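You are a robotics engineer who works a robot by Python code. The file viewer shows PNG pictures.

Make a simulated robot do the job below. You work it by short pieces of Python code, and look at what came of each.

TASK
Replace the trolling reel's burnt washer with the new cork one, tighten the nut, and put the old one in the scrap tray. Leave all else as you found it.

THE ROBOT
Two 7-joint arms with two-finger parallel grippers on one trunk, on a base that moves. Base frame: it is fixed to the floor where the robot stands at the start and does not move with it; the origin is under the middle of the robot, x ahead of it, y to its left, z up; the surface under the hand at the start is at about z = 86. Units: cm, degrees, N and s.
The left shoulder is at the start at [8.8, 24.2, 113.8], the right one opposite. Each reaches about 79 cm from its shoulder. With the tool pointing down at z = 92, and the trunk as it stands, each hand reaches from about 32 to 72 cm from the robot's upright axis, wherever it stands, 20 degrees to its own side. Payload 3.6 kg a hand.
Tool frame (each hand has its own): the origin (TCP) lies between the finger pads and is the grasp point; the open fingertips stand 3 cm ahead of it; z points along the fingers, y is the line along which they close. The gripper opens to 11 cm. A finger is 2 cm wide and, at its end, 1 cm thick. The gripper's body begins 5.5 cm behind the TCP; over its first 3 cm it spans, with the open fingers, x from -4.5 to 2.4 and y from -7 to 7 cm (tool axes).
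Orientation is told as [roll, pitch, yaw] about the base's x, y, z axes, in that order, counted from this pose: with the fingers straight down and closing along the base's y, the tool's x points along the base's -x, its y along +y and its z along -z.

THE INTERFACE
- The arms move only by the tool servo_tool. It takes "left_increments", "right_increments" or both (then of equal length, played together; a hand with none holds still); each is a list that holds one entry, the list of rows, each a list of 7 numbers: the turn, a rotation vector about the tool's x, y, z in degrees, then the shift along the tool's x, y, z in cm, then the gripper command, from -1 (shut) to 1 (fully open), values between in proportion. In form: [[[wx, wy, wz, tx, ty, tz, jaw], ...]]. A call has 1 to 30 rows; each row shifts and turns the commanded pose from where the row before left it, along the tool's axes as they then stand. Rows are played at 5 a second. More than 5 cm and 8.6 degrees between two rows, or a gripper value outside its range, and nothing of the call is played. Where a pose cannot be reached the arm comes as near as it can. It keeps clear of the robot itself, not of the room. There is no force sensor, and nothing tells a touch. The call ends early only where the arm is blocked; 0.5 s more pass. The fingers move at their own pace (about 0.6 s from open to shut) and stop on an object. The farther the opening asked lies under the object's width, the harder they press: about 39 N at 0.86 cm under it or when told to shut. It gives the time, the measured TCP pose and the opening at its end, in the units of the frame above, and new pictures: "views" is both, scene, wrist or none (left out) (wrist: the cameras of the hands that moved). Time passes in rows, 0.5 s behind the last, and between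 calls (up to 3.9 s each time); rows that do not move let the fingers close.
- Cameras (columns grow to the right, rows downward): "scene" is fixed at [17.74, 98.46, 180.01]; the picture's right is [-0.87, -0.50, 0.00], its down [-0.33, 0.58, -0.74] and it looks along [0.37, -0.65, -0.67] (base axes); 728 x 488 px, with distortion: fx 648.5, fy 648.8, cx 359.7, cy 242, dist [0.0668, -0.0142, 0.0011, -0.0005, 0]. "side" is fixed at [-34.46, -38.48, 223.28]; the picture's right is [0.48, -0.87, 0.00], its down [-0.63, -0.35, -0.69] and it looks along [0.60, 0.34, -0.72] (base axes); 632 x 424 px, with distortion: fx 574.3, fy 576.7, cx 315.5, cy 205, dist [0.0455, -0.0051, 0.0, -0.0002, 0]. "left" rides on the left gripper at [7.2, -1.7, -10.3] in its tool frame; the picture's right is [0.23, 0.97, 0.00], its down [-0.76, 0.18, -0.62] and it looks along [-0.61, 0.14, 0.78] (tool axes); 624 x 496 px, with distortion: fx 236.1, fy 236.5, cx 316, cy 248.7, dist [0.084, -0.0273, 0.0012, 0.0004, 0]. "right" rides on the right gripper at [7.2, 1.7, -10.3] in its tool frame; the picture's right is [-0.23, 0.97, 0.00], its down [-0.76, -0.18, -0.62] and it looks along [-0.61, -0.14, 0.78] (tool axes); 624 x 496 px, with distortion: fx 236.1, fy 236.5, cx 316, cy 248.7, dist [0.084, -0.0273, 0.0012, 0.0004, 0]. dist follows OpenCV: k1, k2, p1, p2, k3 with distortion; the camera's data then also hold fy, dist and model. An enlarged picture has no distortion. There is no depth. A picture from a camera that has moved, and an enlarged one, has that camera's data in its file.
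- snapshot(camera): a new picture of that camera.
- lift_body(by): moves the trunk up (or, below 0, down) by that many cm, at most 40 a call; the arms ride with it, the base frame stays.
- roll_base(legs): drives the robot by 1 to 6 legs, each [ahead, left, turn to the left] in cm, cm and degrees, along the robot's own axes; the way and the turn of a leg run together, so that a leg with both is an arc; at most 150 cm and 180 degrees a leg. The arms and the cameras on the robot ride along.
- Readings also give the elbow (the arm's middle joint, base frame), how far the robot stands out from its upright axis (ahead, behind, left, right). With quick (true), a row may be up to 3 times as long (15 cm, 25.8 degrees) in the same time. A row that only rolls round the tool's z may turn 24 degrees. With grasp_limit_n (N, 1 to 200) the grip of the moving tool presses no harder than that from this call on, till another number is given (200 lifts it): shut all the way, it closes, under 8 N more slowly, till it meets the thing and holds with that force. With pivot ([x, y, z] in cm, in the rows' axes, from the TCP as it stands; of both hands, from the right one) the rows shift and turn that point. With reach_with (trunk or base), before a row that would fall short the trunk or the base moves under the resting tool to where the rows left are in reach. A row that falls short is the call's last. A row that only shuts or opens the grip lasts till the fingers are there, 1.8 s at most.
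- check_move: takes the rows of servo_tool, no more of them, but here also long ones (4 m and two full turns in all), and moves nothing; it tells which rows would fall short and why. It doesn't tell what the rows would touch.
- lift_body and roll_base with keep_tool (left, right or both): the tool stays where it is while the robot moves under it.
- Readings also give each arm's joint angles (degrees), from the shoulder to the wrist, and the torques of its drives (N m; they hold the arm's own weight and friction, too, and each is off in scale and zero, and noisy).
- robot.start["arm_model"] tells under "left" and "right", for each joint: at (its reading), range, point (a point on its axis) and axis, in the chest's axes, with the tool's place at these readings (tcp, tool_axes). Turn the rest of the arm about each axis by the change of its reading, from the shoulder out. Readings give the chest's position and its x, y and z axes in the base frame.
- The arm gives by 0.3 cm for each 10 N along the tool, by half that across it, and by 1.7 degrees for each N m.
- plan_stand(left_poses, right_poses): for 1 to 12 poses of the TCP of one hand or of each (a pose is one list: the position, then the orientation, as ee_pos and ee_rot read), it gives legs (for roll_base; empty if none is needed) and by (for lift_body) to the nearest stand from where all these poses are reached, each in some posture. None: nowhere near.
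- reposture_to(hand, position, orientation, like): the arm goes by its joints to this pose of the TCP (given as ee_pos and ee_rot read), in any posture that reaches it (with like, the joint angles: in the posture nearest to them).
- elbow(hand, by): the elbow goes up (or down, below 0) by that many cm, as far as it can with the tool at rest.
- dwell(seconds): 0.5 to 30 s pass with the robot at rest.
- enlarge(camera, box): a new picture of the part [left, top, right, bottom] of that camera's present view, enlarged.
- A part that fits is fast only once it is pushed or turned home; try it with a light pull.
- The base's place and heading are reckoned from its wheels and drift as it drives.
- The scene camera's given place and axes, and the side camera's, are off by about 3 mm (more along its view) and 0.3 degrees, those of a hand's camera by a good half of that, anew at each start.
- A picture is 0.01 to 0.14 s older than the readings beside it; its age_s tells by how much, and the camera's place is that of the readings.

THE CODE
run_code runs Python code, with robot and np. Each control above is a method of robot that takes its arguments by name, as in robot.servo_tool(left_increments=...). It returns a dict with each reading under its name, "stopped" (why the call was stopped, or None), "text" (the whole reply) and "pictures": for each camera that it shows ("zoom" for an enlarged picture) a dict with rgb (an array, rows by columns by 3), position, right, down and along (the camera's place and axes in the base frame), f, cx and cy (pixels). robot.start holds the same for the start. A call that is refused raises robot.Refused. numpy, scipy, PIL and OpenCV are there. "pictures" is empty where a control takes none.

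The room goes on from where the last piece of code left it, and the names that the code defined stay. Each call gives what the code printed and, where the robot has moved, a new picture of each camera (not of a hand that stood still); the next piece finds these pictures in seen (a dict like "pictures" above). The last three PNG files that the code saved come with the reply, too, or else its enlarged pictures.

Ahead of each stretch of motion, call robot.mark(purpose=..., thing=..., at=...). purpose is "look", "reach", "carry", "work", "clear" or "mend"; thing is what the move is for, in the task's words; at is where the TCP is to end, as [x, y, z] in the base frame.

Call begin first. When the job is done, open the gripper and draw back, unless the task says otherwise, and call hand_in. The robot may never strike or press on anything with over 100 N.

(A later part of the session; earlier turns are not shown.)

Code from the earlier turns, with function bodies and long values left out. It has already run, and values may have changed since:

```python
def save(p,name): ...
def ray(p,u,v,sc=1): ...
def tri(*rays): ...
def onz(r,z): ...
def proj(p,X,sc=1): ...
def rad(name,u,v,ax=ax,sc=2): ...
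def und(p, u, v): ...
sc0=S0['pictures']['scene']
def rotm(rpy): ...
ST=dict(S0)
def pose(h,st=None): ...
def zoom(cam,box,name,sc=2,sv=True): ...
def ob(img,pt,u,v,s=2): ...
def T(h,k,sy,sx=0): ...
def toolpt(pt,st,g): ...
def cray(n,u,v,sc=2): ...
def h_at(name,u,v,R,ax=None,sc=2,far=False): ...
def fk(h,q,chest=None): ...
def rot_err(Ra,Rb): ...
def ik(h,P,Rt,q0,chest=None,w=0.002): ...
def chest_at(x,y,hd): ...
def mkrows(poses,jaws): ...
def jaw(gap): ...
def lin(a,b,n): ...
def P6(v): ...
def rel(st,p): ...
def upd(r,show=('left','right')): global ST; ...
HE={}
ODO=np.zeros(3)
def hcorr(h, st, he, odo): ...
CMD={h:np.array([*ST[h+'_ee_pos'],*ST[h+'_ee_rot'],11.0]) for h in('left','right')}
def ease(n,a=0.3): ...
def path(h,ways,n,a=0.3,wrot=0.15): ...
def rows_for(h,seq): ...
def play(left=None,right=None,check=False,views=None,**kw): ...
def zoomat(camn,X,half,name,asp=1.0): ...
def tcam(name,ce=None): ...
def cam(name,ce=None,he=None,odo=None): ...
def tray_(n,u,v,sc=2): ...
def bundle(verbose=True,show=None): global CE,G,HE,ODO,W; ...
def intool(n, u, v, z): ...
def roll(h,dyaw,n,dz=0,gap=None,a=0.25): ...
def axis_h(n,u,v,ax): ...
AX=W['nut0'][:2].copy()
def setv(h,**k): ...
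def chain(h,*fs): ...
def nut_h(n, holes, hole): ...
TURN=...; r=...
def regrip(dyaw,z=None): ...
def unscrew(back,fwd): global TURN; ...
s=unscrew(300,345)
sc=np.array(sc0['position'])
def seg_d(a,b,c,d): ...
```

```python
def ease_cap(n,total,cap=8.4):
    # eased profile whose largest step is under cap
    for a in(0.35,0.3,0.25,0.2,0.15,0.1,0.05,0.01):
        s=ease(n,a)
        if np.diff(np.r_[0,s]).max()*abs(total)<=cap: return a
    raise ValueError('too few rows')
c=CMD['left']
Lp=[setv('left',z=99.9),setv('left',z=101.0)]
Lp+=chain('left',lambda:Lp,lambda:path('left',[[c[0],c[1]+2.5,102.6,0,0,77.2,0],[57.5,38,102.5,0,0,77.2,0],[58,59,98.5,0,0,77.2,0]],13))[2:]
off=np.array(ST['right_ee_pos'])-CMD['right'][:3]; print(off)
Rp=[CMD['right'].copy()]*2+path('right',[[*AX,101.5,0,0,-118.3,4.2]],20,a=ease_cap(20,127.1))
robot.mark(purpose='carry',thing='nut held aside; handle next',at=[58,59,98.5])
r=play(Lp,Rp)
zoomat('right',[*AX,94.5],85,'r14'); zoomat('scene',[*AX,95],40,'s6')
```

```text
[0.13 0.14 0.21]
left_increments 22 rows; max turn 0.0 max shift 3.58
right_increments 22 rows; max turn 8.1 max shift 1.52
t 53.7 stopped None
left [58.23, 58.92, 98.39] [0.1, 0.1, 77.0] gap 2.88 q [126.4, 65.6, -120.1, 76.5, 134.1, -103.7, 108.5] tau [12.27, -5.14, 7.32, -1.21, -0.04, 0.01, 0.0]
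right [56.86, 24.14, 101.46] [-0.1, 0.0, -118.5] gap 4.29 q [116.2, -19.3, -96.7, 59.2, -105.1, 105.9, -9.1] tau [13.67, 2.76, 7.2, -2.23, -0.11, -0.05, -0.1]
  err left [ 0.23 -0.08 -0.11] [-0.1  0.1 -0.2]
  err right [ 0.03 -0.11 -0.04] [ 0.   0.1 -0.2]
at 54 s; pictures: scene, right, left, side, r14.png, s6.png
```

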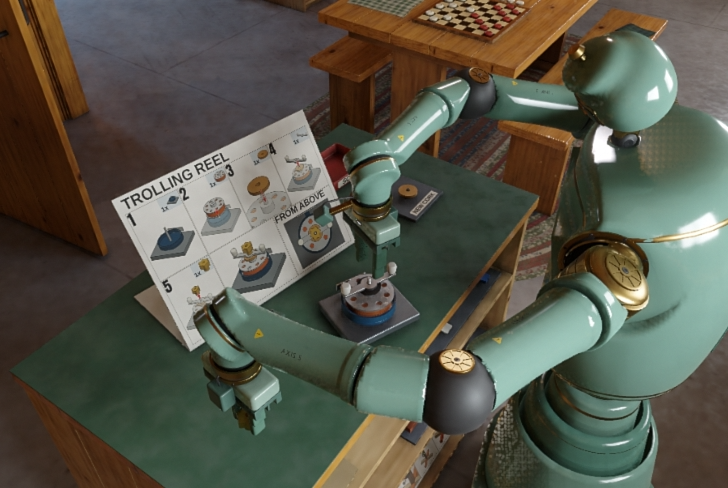

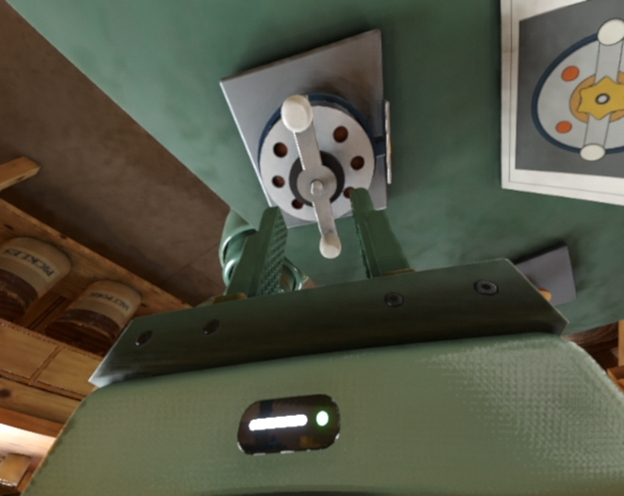

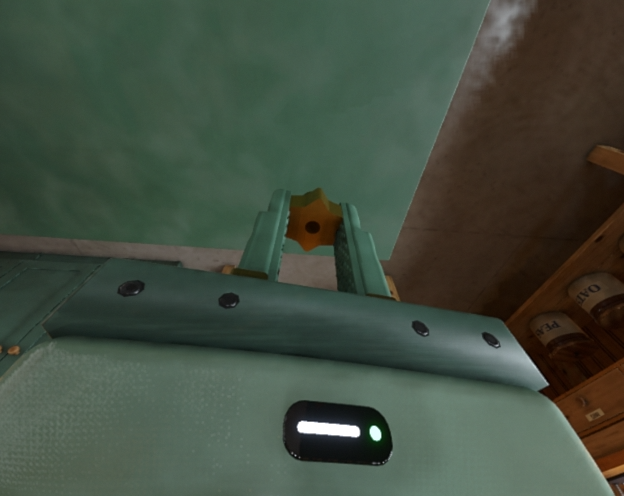

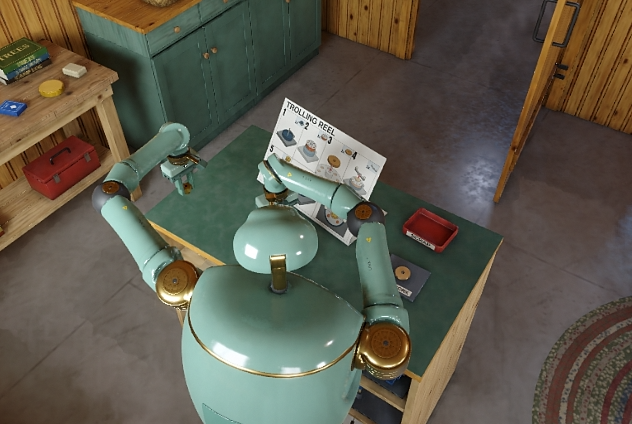

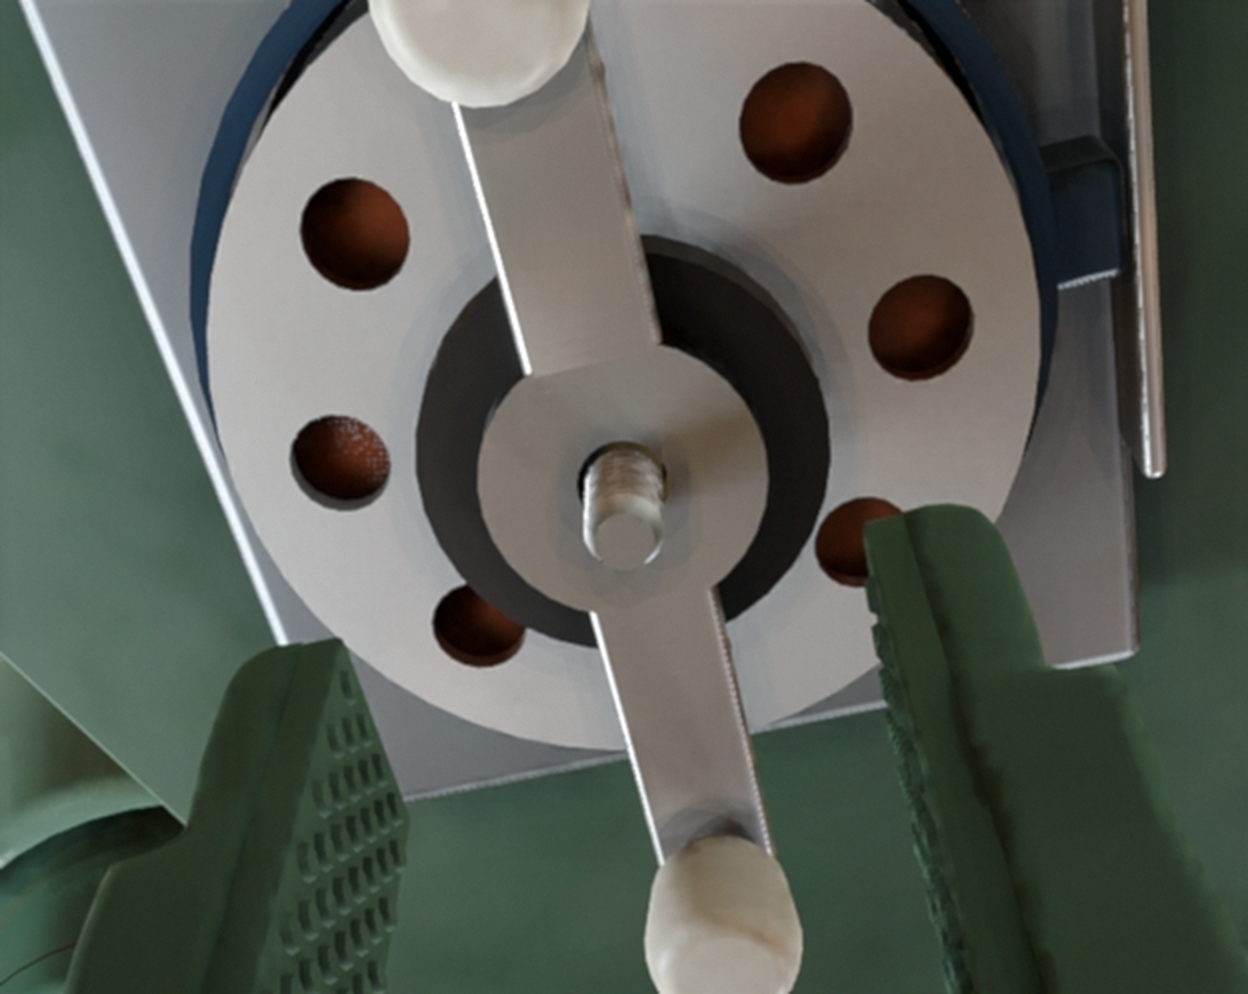

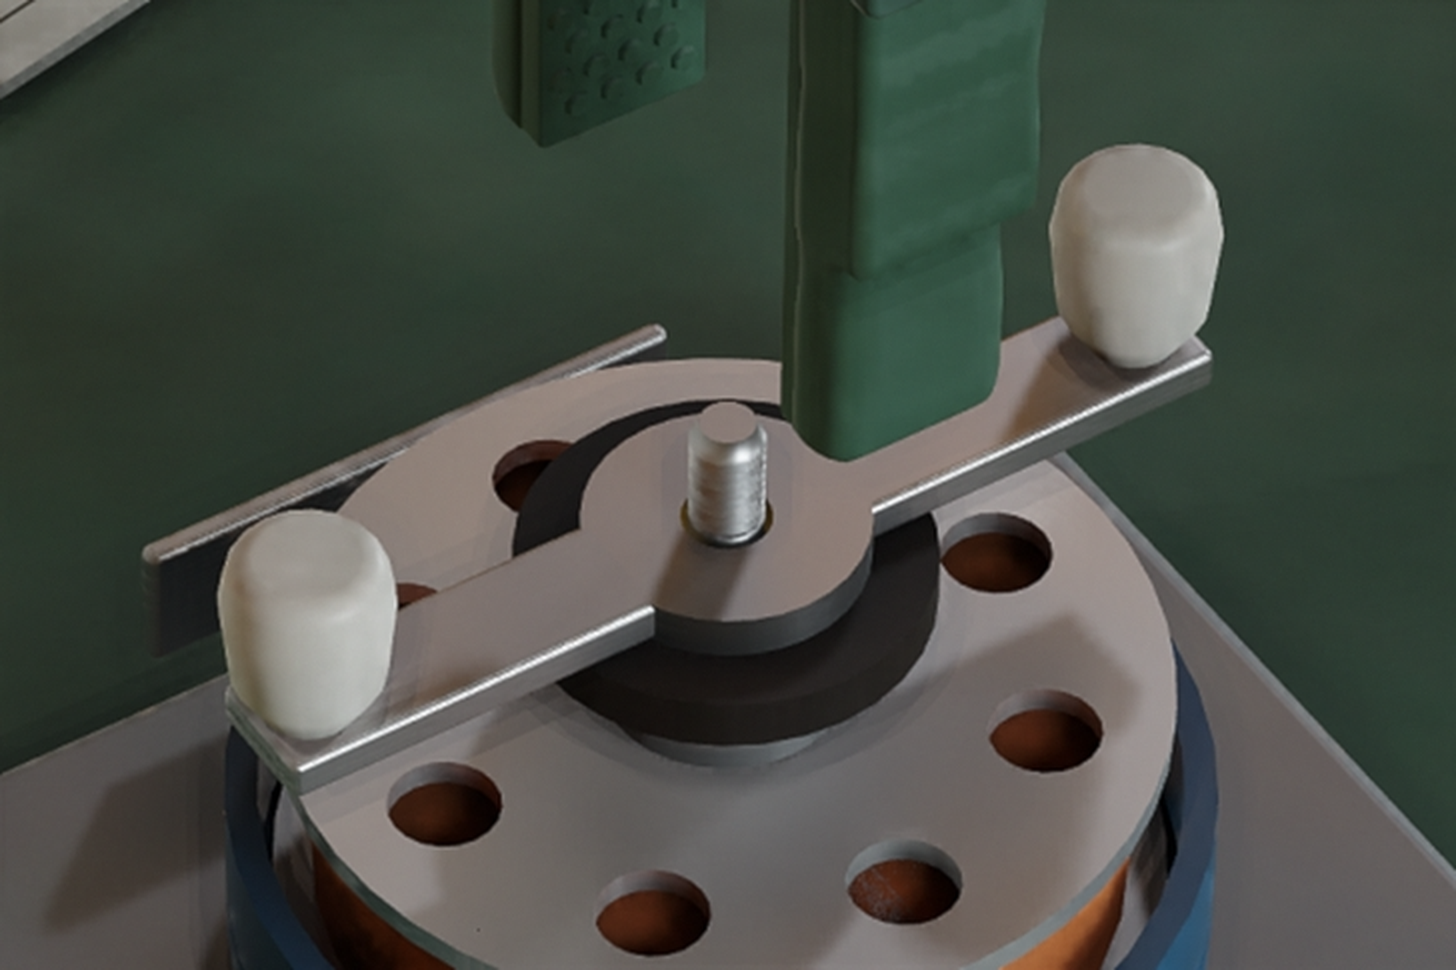

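```python
ob('r14','h3',355,233);ob('r14','h1',340,462);ob('r14','h8',921,327);ob('r14','h9',795,122)
ob('r14','sp',625,540);ob('s6','sp',728,423);ob('r14','hh',622,484);ob('s6','hh',728,516)
ob('s6','h4',444,804);ob('s6','h3',654,913);ob('s6','h1',904,882);ob('s6','h2',1045,730)
ob('l4','h9',317,205)
ob('s6',T('right','tip',-1,1) ,541,147,3) if False else None
p,Rm=pose('right')
for sy in(-1,1):
    for sx in (1,-1):
        X=p+Rm@toolpt(T('right','tip',sy,sx),ST,G); print(sy,sx,np.round(proj(cam('s6'),X,2)),np.round(proj(cam('r14'),X,2)))
for n in ['h1','h2','h3','h7','h8']: print(n,np.round(proj(cam('l9'),W[n],2)),np.round(proj(cam('l8'),W[n],2)))
```

```text
-1 1 [774. 405.] [342. 638.]
-1 -1 [936. 333.] [410. 821.]
1 1 [533. 139.] [864. 525.]
1 -1 [694.  71.] [895. 724.]
h1 [890. 640.] [941. 276.]
h2 [938. 432.] [797.  65.]
h3 [722. 755.] [887. 501.]
h7 [554. 208.] [324. 202.]
h8 [376. 368.] [322. 440.]
at 54 s; pictures: none, as the robot has not moved
```

```python
ob('s6',T('right','tip',1,1),541,147,3);ob('s6',T('right','tip',1,-1),704,78,3)
ob('r14',T('right','tip',-1,1),340,638,3);ob('r14',T('right','tip',-1,-1),411,820,4);ob('r14',T('right','tip',1,1),864,523,3)
ob('l9','h2',928,445);ob('l9','h7',546,224);ob('l9','h8',367,383)
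ob('l8','h1',937,269);ob('l8','h2',791,60,3);ob('l8','h7',319,197)
bundle(show=['nut0','sp','hh','cork','h1','h2','h3','h4','h7','h8','h9'])
def truepose(h,st=None):
    st=st or ST; p,Rm=pose(h,st); Rc,t=hcorr(h,st,HE,ODO); return Rc@p+t,Rc@Rm
p,Rm=truepose('right'); print('right true',p.round(2),'spindle-tcp',(W['hh']-p).round(2),(W['sp']-p).round(2))
a=intool('r14',529,375,94.55)[1]; b=intool('r14',662,866,94.55)[1]; print(np.degrees(np.arctan2(*(a-b)[1::-1])))
```

```text
cost 22.029491771137828 399
scene [ 0.28  0.16 -0.06 -0.02  0.41 -0.02]
side [-0.03  0.2  -0.19 -0.12  0.03  0.07]
left [ 0.17 -0.07  0.09  0.09  0.19  0.02]
right [-0.04 -0.13 -0.16 -0.11 -0.1   0.07]
[ 2.32  2.52  4.6  -6.43  0.55  1.64 -4.88  0.97  2.99  0.09] odo [ 0.01 -0.06 -0.08]
('left', 0.0) [ 0.01 -0.01 -0.01  0.02 -0.03  0.17]
('left', 2.4) [ 0.04 -0.02 -0.   -0.04  0.06 -0.05]
('left', 9.6) [ 0.01 -0.   -0.04  0.01  0.01  0.04]
('left', 24.2) [ 0.05  0.1   0.04  0.02 -0.01 -0.02]
('left', 48.1) [-0.04 -0.1  -0.01 -0.02  0.01  0.  ]
('right', 0.0) [-0.01  0.01 -0.01  0.11 -0.01 -0.16]
('right', 2.4) [ 0.08  0.03  0.03 -0.02  0.05 -0.01]
('right', 9.6) [-0.02 -0.05  0.01 -0.03 -0.02  0.01]
('right', 53.7) [-0.07  0.05 -0.   -0.01  0.07  0.04]
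nut0 [56.87 24.29 97.42] [0.05 0.05 0.06]
sp [56.87 24.26 95.93] [0.05 0.06 0.08]
hh [56.84 24.28 94.61] [0.05 0.06 0.08]
cork [ 66.28 -11.7   88.6 ] [0.1  0.1  0.12]
h1 [53.86 25.9  92.23] [0.05 0.05 0.07]
h2 [53.59 23.31 92.24] [0.05 0.05 0.07]
h3 [55.88 27.54 92.23] [0.05 0.05 0.07]
h4 [58.46 27.31 92.27] [0.1  0.13 0.17]
h7 [57.83 21.03 92.19] [0.05 0.05 0.08]
h8 [59.85 22.67 92.23] [0.05 0.05 0.08]
h9 [60.12 25.26 92.21] [0.05 0.05 0.11]
right true [ 56.79  24.19 101.46] spindle-tcp [ 0.05  0.09 -6.85] [ 0.08  0.08 -5.53]
61.50040807227274
at 54 s; pictures: none, as the robot has not moved
```

```python
AX=np.array([56.86,24.275])
AXR=CMD['right'][:2]+np.array([0.06,0.09])
Rp=path('right',[[*AXR,97.22,0,0,-118.3,4.2]],6)
Rp+=[Rp[-1].copy()]; Rp+=[np.array([*AXR,97.22,0,0,-118.3,0])]
robot.mark(purpose='reach',thing='reel handle',at=[*AXR,97.2])
r=play(right=Rp,grasp_limit_n=25)
zoomat('right',[*AX,94.5],85,'r15'); zoomat('scene',[*AX,95],32,'s7')
```

```text
right_increments 8 rows; max turn 0.0 max shift 0.89
t 56.4 stopped None
right [56.99, 24.24, 97.13] [-0.3, -0.2, -118.4] gap 2.91 q [111.4, -19.4, -99.0, 60.0, -106.6, 101.7, -6.4] tau [14.14, 2.14, 7.76, -1.62, -0.05, -0.05, -0.05]
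  err right [ 0.1  -0.1  -0.09] [-0.   0.4 -0.1]
at 56 s; pictures: scene, right, side, r15.png, s7.png
```

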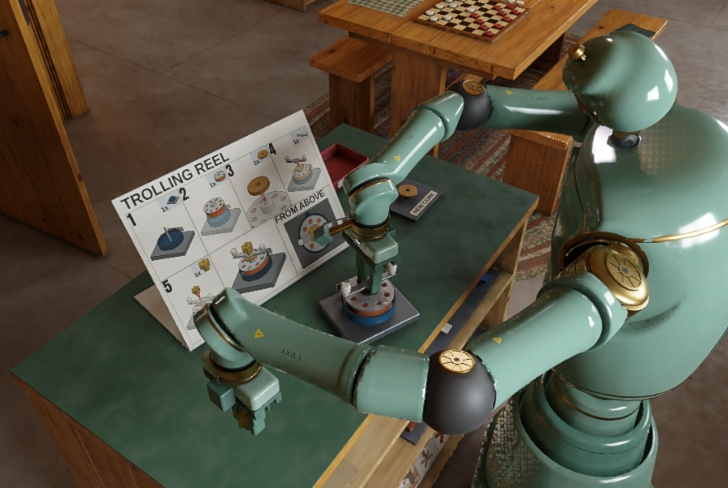

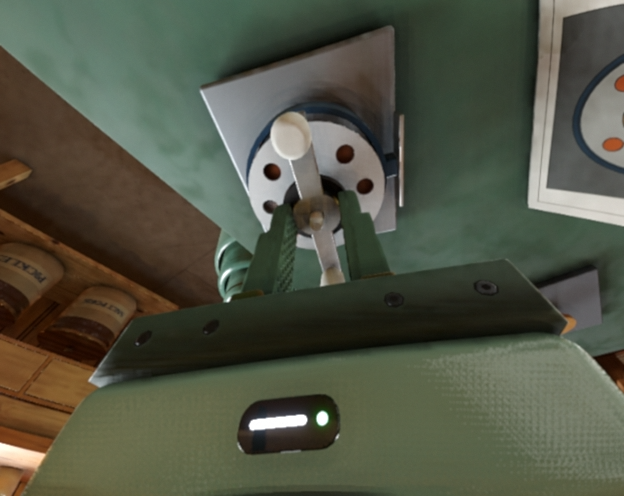

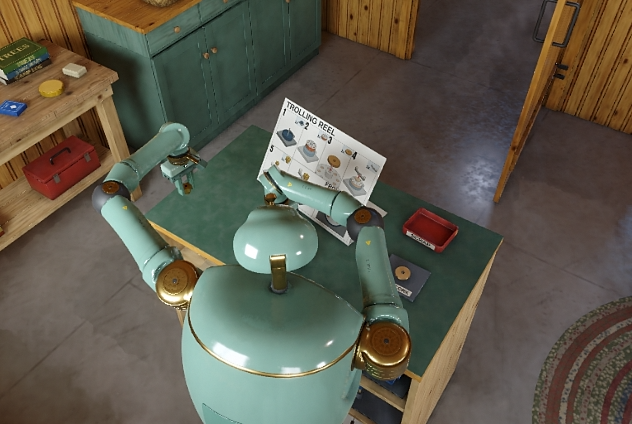

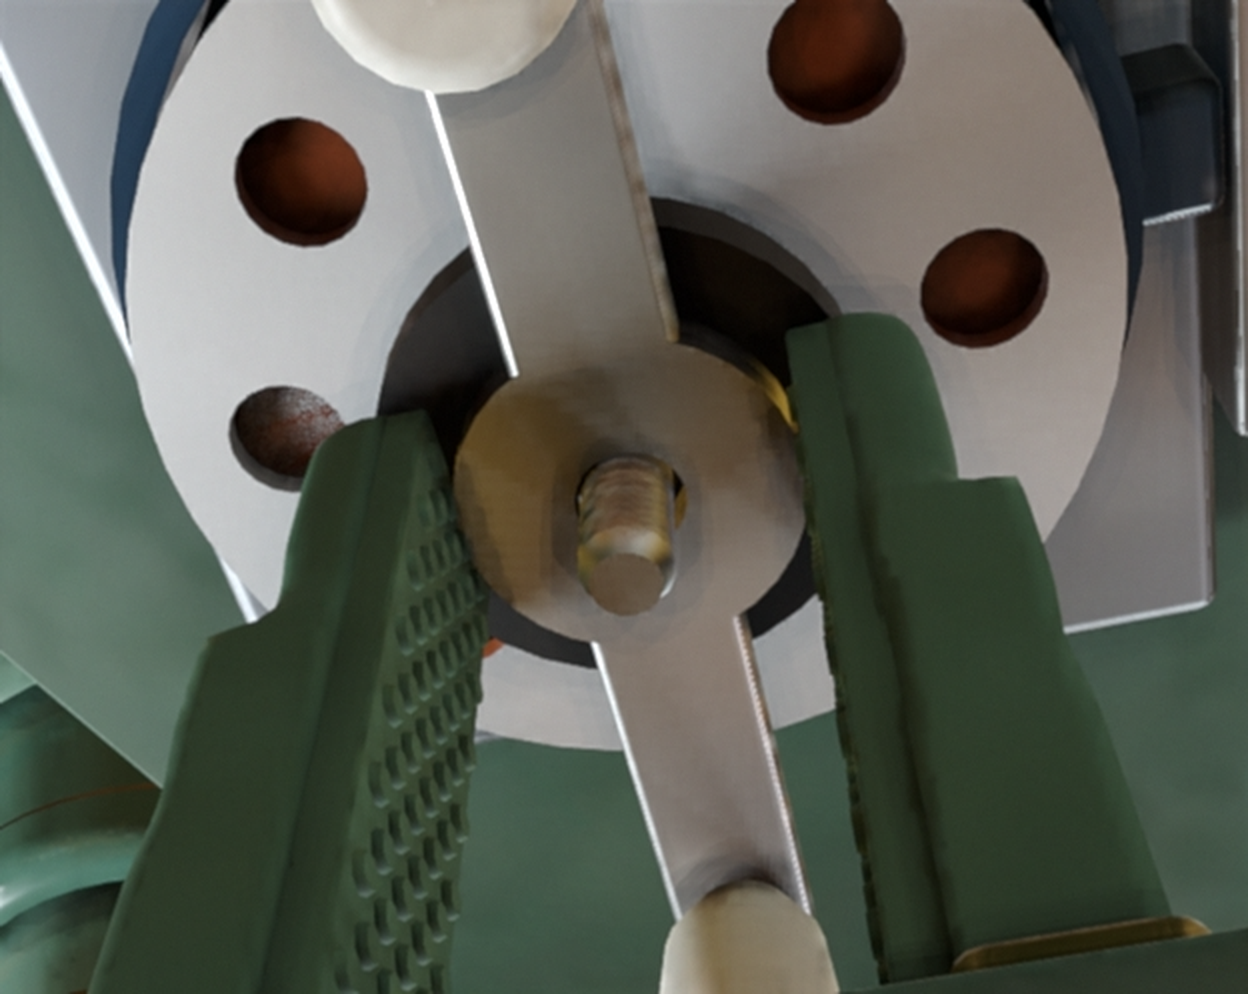

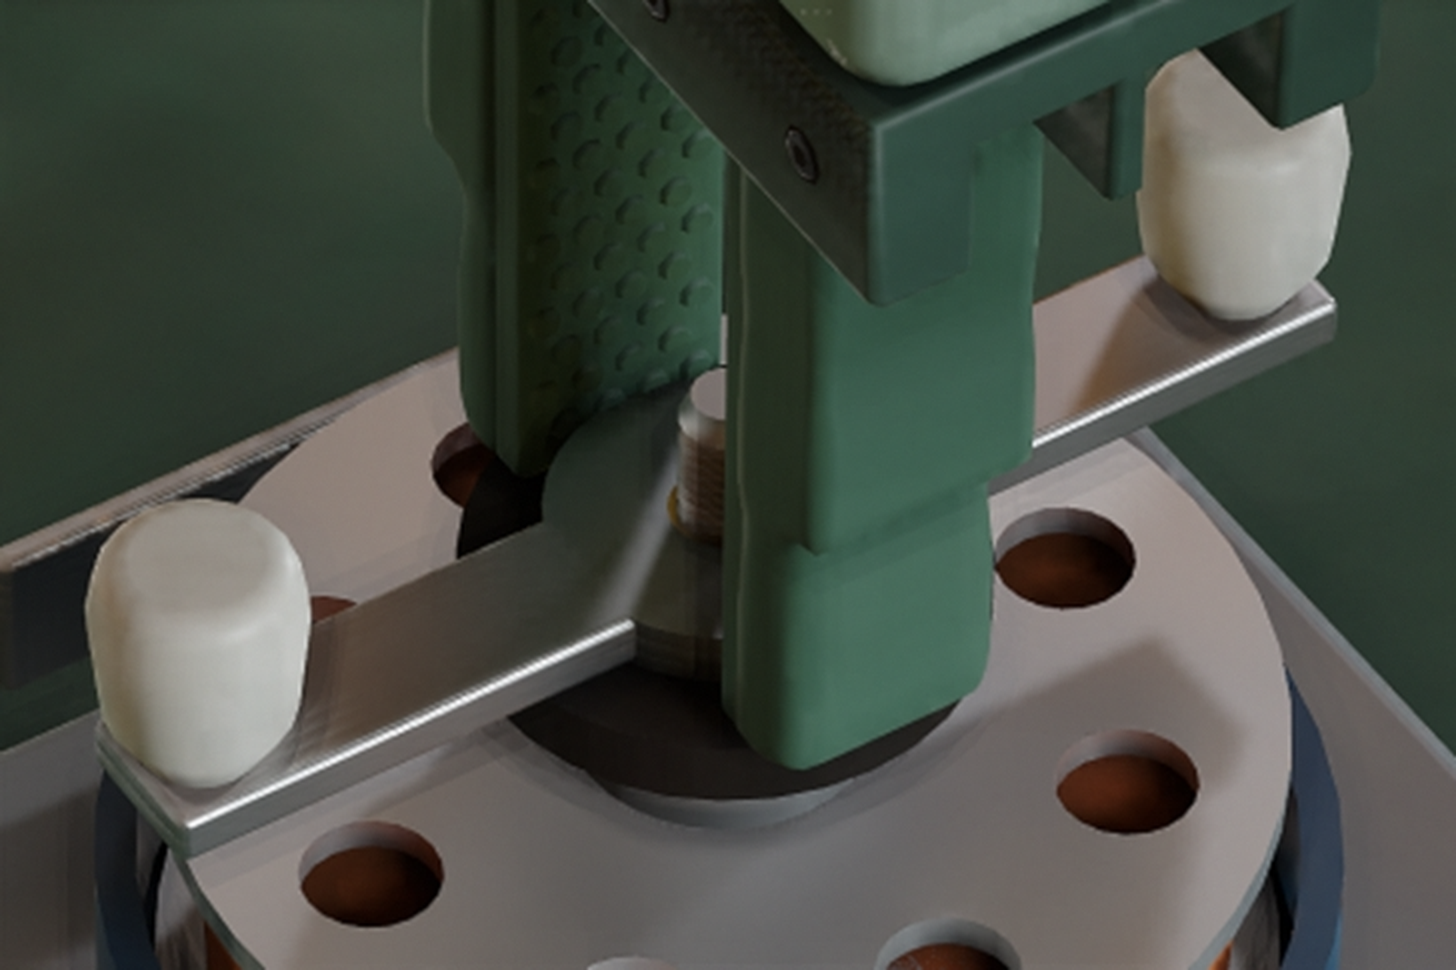

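```python
p,Rm=pose('right')
HREF=dict(cmd=CMD['right'].copy(),st=dict(ST))
print('hole in tool',intool('r15',630,502,ST['right_ee_pos'][2]-2.57),'spindle top',intool('r15',625,584,ST['right_ee_pos'][2]-1.25))
AXR=AXR-0.04*Rm[:2,1]
HP=np.array([52.,5.])
Y=-118.3
up=[np.array([*AXR,z,0,0,Y,0]) for z in(97.5,98.1,98.9,99.8)]
Rp=chain('right',lambda:up,lambda:path('right',[[AXR[0]-0.4,AXR[1]-1.8,101,0,0,Y,0],[54,13,99.5,0,0,Y,0],[52.1,5.5,93,0,0,Y,0],[*HP,90.2,0,0,Y,0]],11,a=0.25),
 lambda:[setv('right',z=z) for z in(89.6,89.25,89.08)])
robot.mark(purpose='carry',thing='reel handle, set aside on the bench',at=[*HP,89.1])
r=play(right=Rp)
zoomat('right',[*HP,86.5],100,'r16'); zoomat('scene',[*HP,87],35,'s8'); zoomat('scene',[*AX,94],32,'s9')
```

```text
hole in tool (array([-0.057, -0.013,  2.57 ]), array([56.936, 24.194, 94.56 ])) spindle top (array([-0.01 , -0.045,  1.25 ]), array([56.938, 24.252, 95.88 ]))
right_increments 18 rows; max turn 0.0 max shift 3.02
t 60.6 stopped None
right [52.08, 4.99, 89.25] [-0.3, -0.2, -118.4] gap 2.91 q [103.3, 16.3, -102.5, 115.5, -121.1, 93.7, 18.4] tau [12.26, -0.59, 8.7, 0.21, -0.18, -0.11, -0.08]
  err right [ 0.08 -0.01  0.17] [-0.   0.4 -0.1]
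at 61 s; pictures: scene, right, side, r16.png, s8.png, s9.png
```

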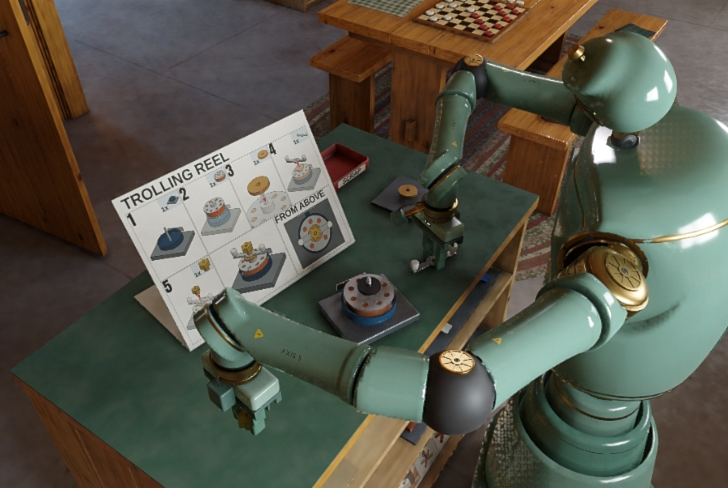

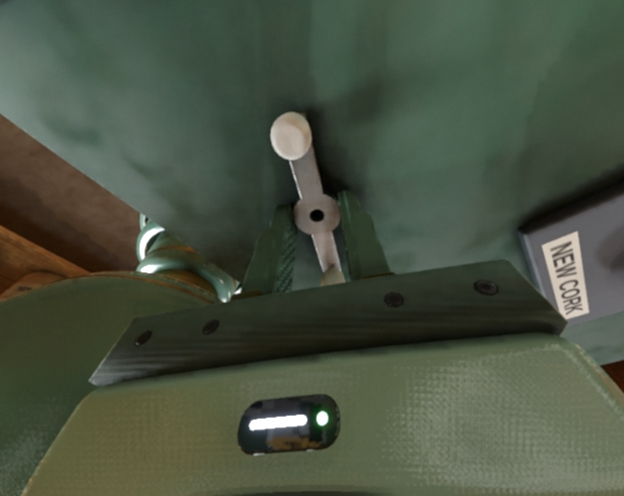

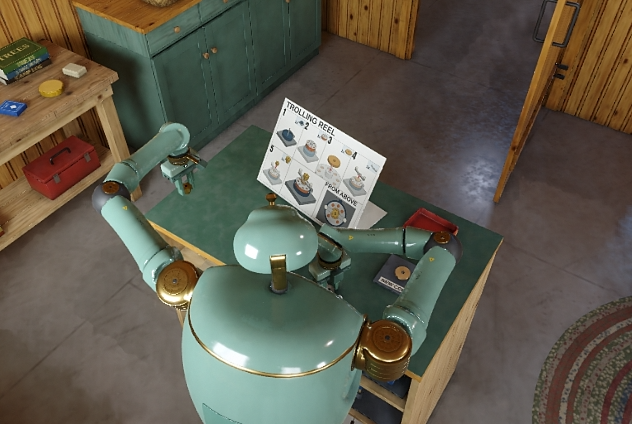

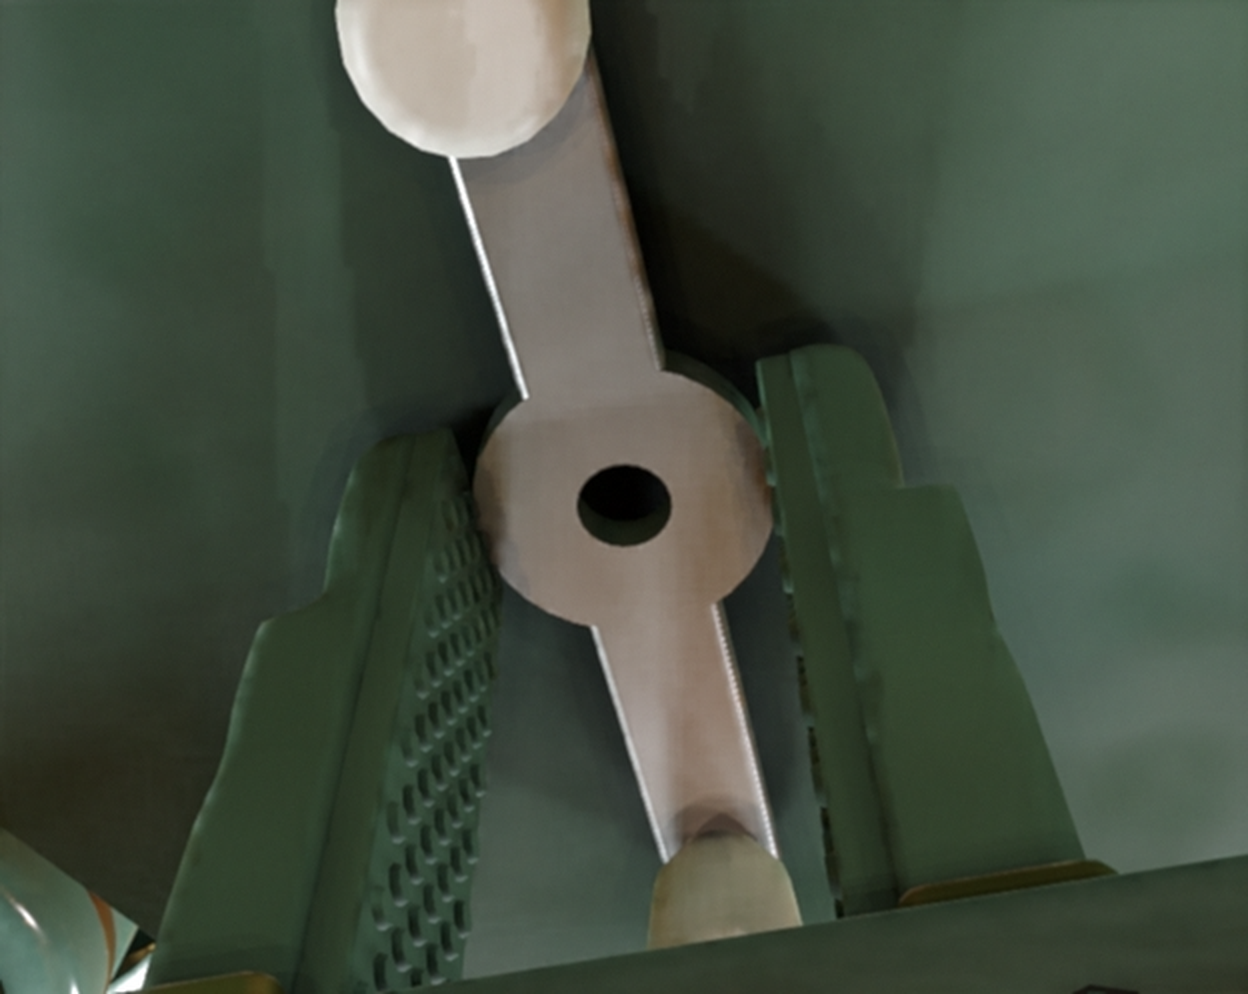

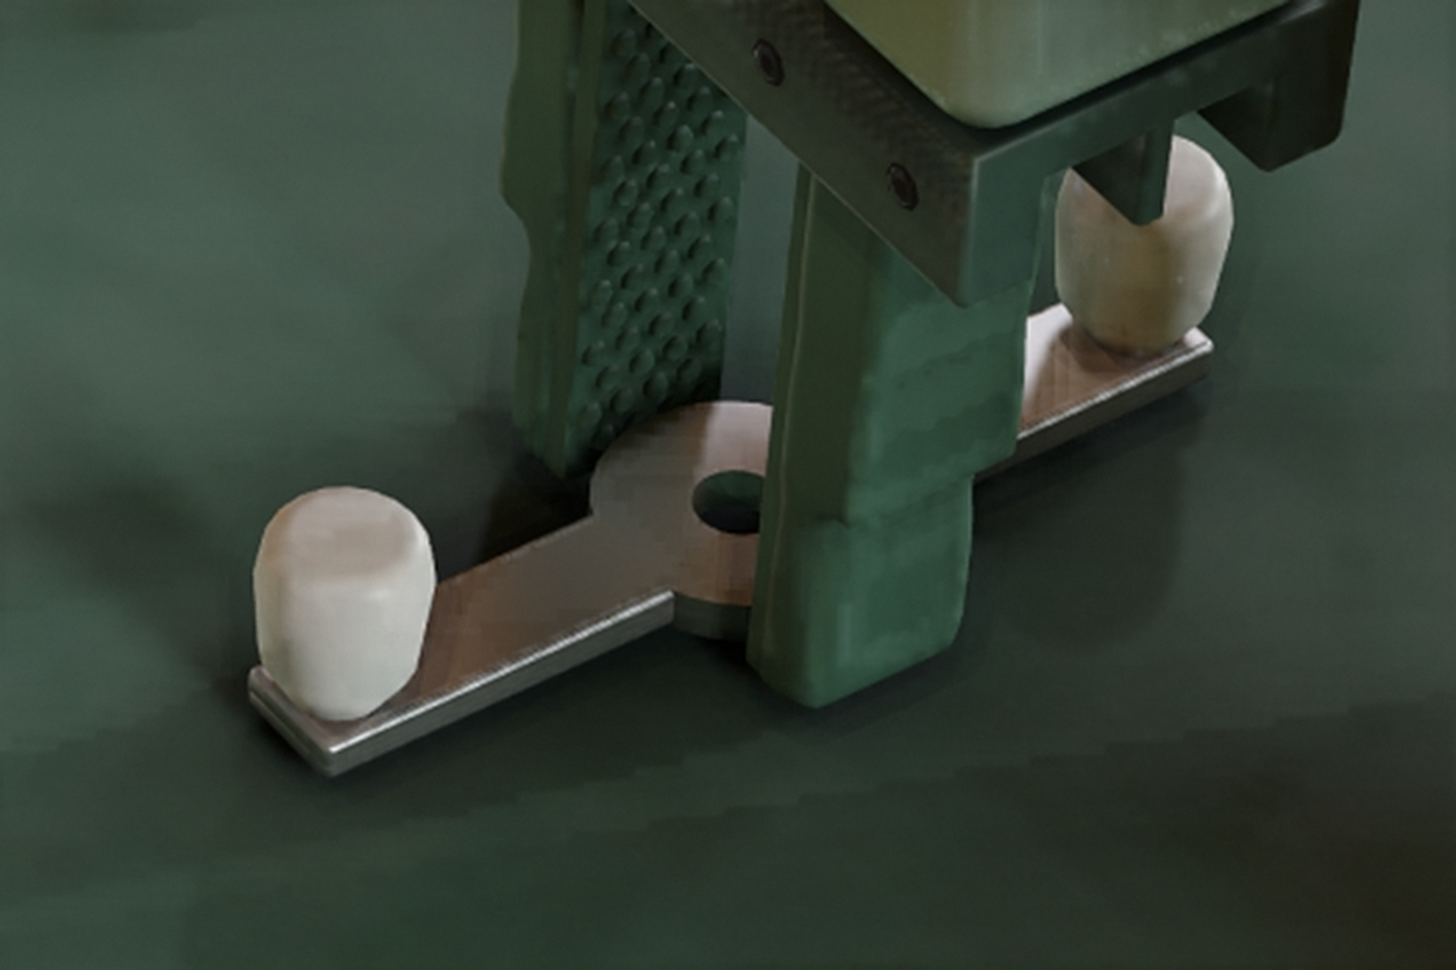

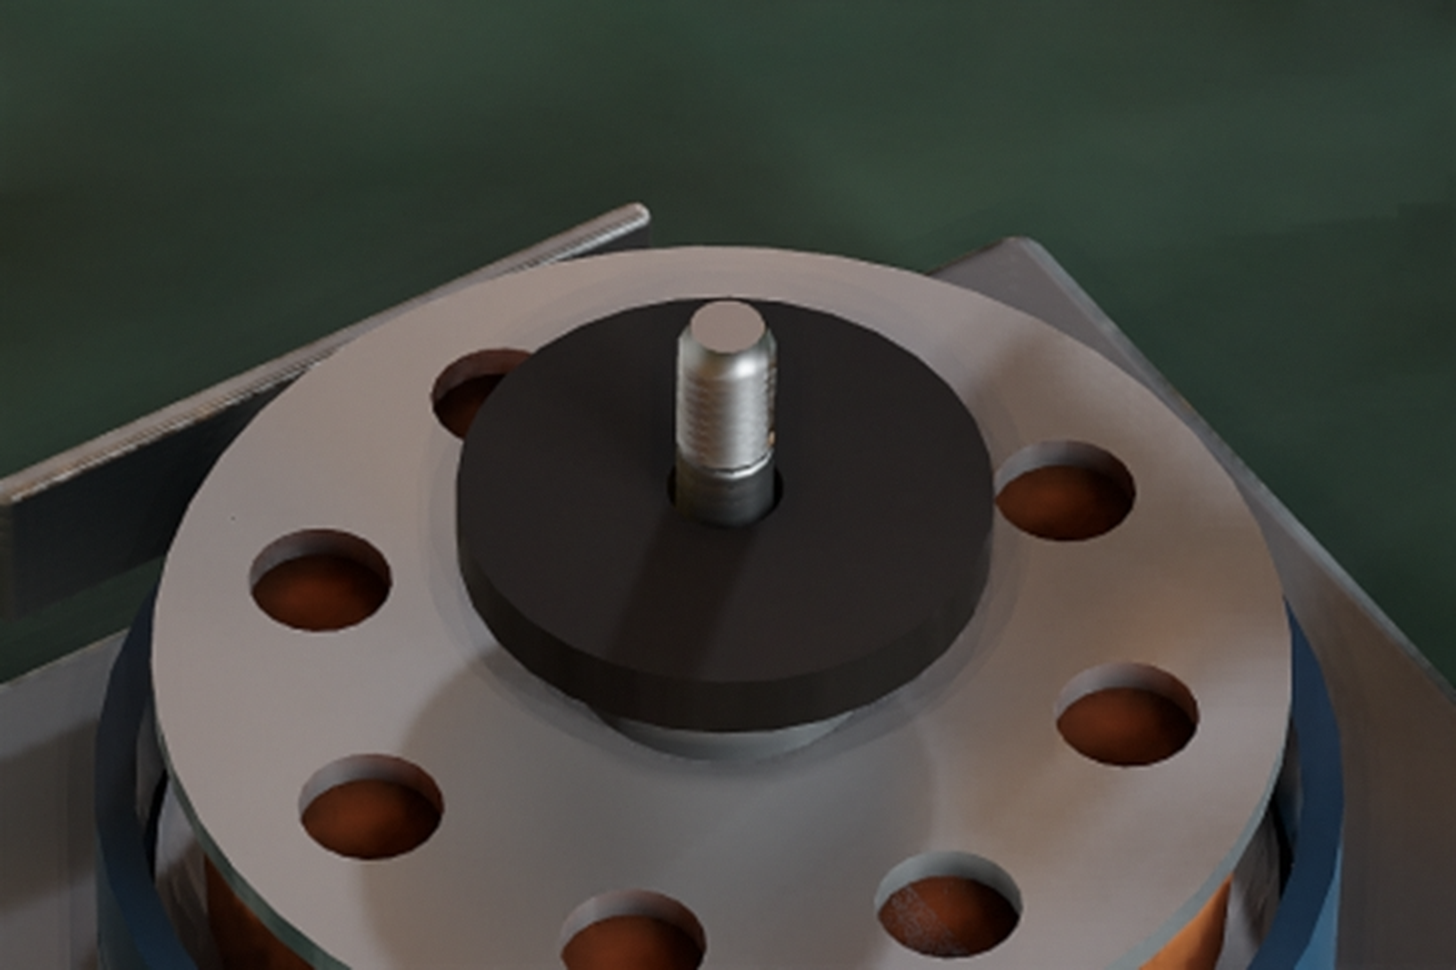

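```python
HSET=dict(cmd=CMD['right'].copy(),st=dict(ST))
print(intool('r16',624,505,ST['right_ee_pos'][2]-2.57), tri(cray('r16',624,505),cray('s8',738,501)))
G_=5.8
Rp=chain('right',lambda:[setv('right',gap=4.2,z=89.25)],
 lambda:path('right',[[52,5.1,92,0,0,Y,5],[52.6,8,97,0,0,Y,G_],[55,17,100.6,0,0,Y,G_],[AXR[0]-0.1,AXR[1]-0.5,100,0,0,Y,G_],[*AXR,98.6,0,0,Y,G_]],12,a=0.25),
 lambda:[setv('right',z=z) for z in(97.5,96.8,96.45,96.45)],lambda:[setv('right',gap=0)])
robot.mark(purpose='reach',thing='burnt washer',at=[*AXR,96.45])
r=play(right=Rp,grasp_limit_n=15)
zoomat('right',[*AX,94.1],95,'r17'); zoomat('scene',[*AX,94.5],32,'s10'); zoomat('scene',[*HP,87],35,'s11')
```

```text
(array([-0.044, -0.005,  2.57 ]), array([52.039,  4.952, 86.68 ])) (array([52.  ,  4.91, 86.61]), [0.01, 0.01])
right_increments 18 rows; max turn 0.0 max shift 3.13
t 65.4 stopped None
right [56.85, 24.38, 96.4] [0.1, 0.2, -118.5] gap 4.34 q [110.5, -19.5, -99.0, 60.4, -107.7, 101.2, -5.6] tau [13.31, 1.51, 7.46, -1.21, 0.06, -0.02, 0.01]
  err right [-0.    0.02 -0.05] [ 0.1 -0.2 -0.2]
at 65 s; pictures: scene, right, side, r17.png, s10.png, s11.png
```

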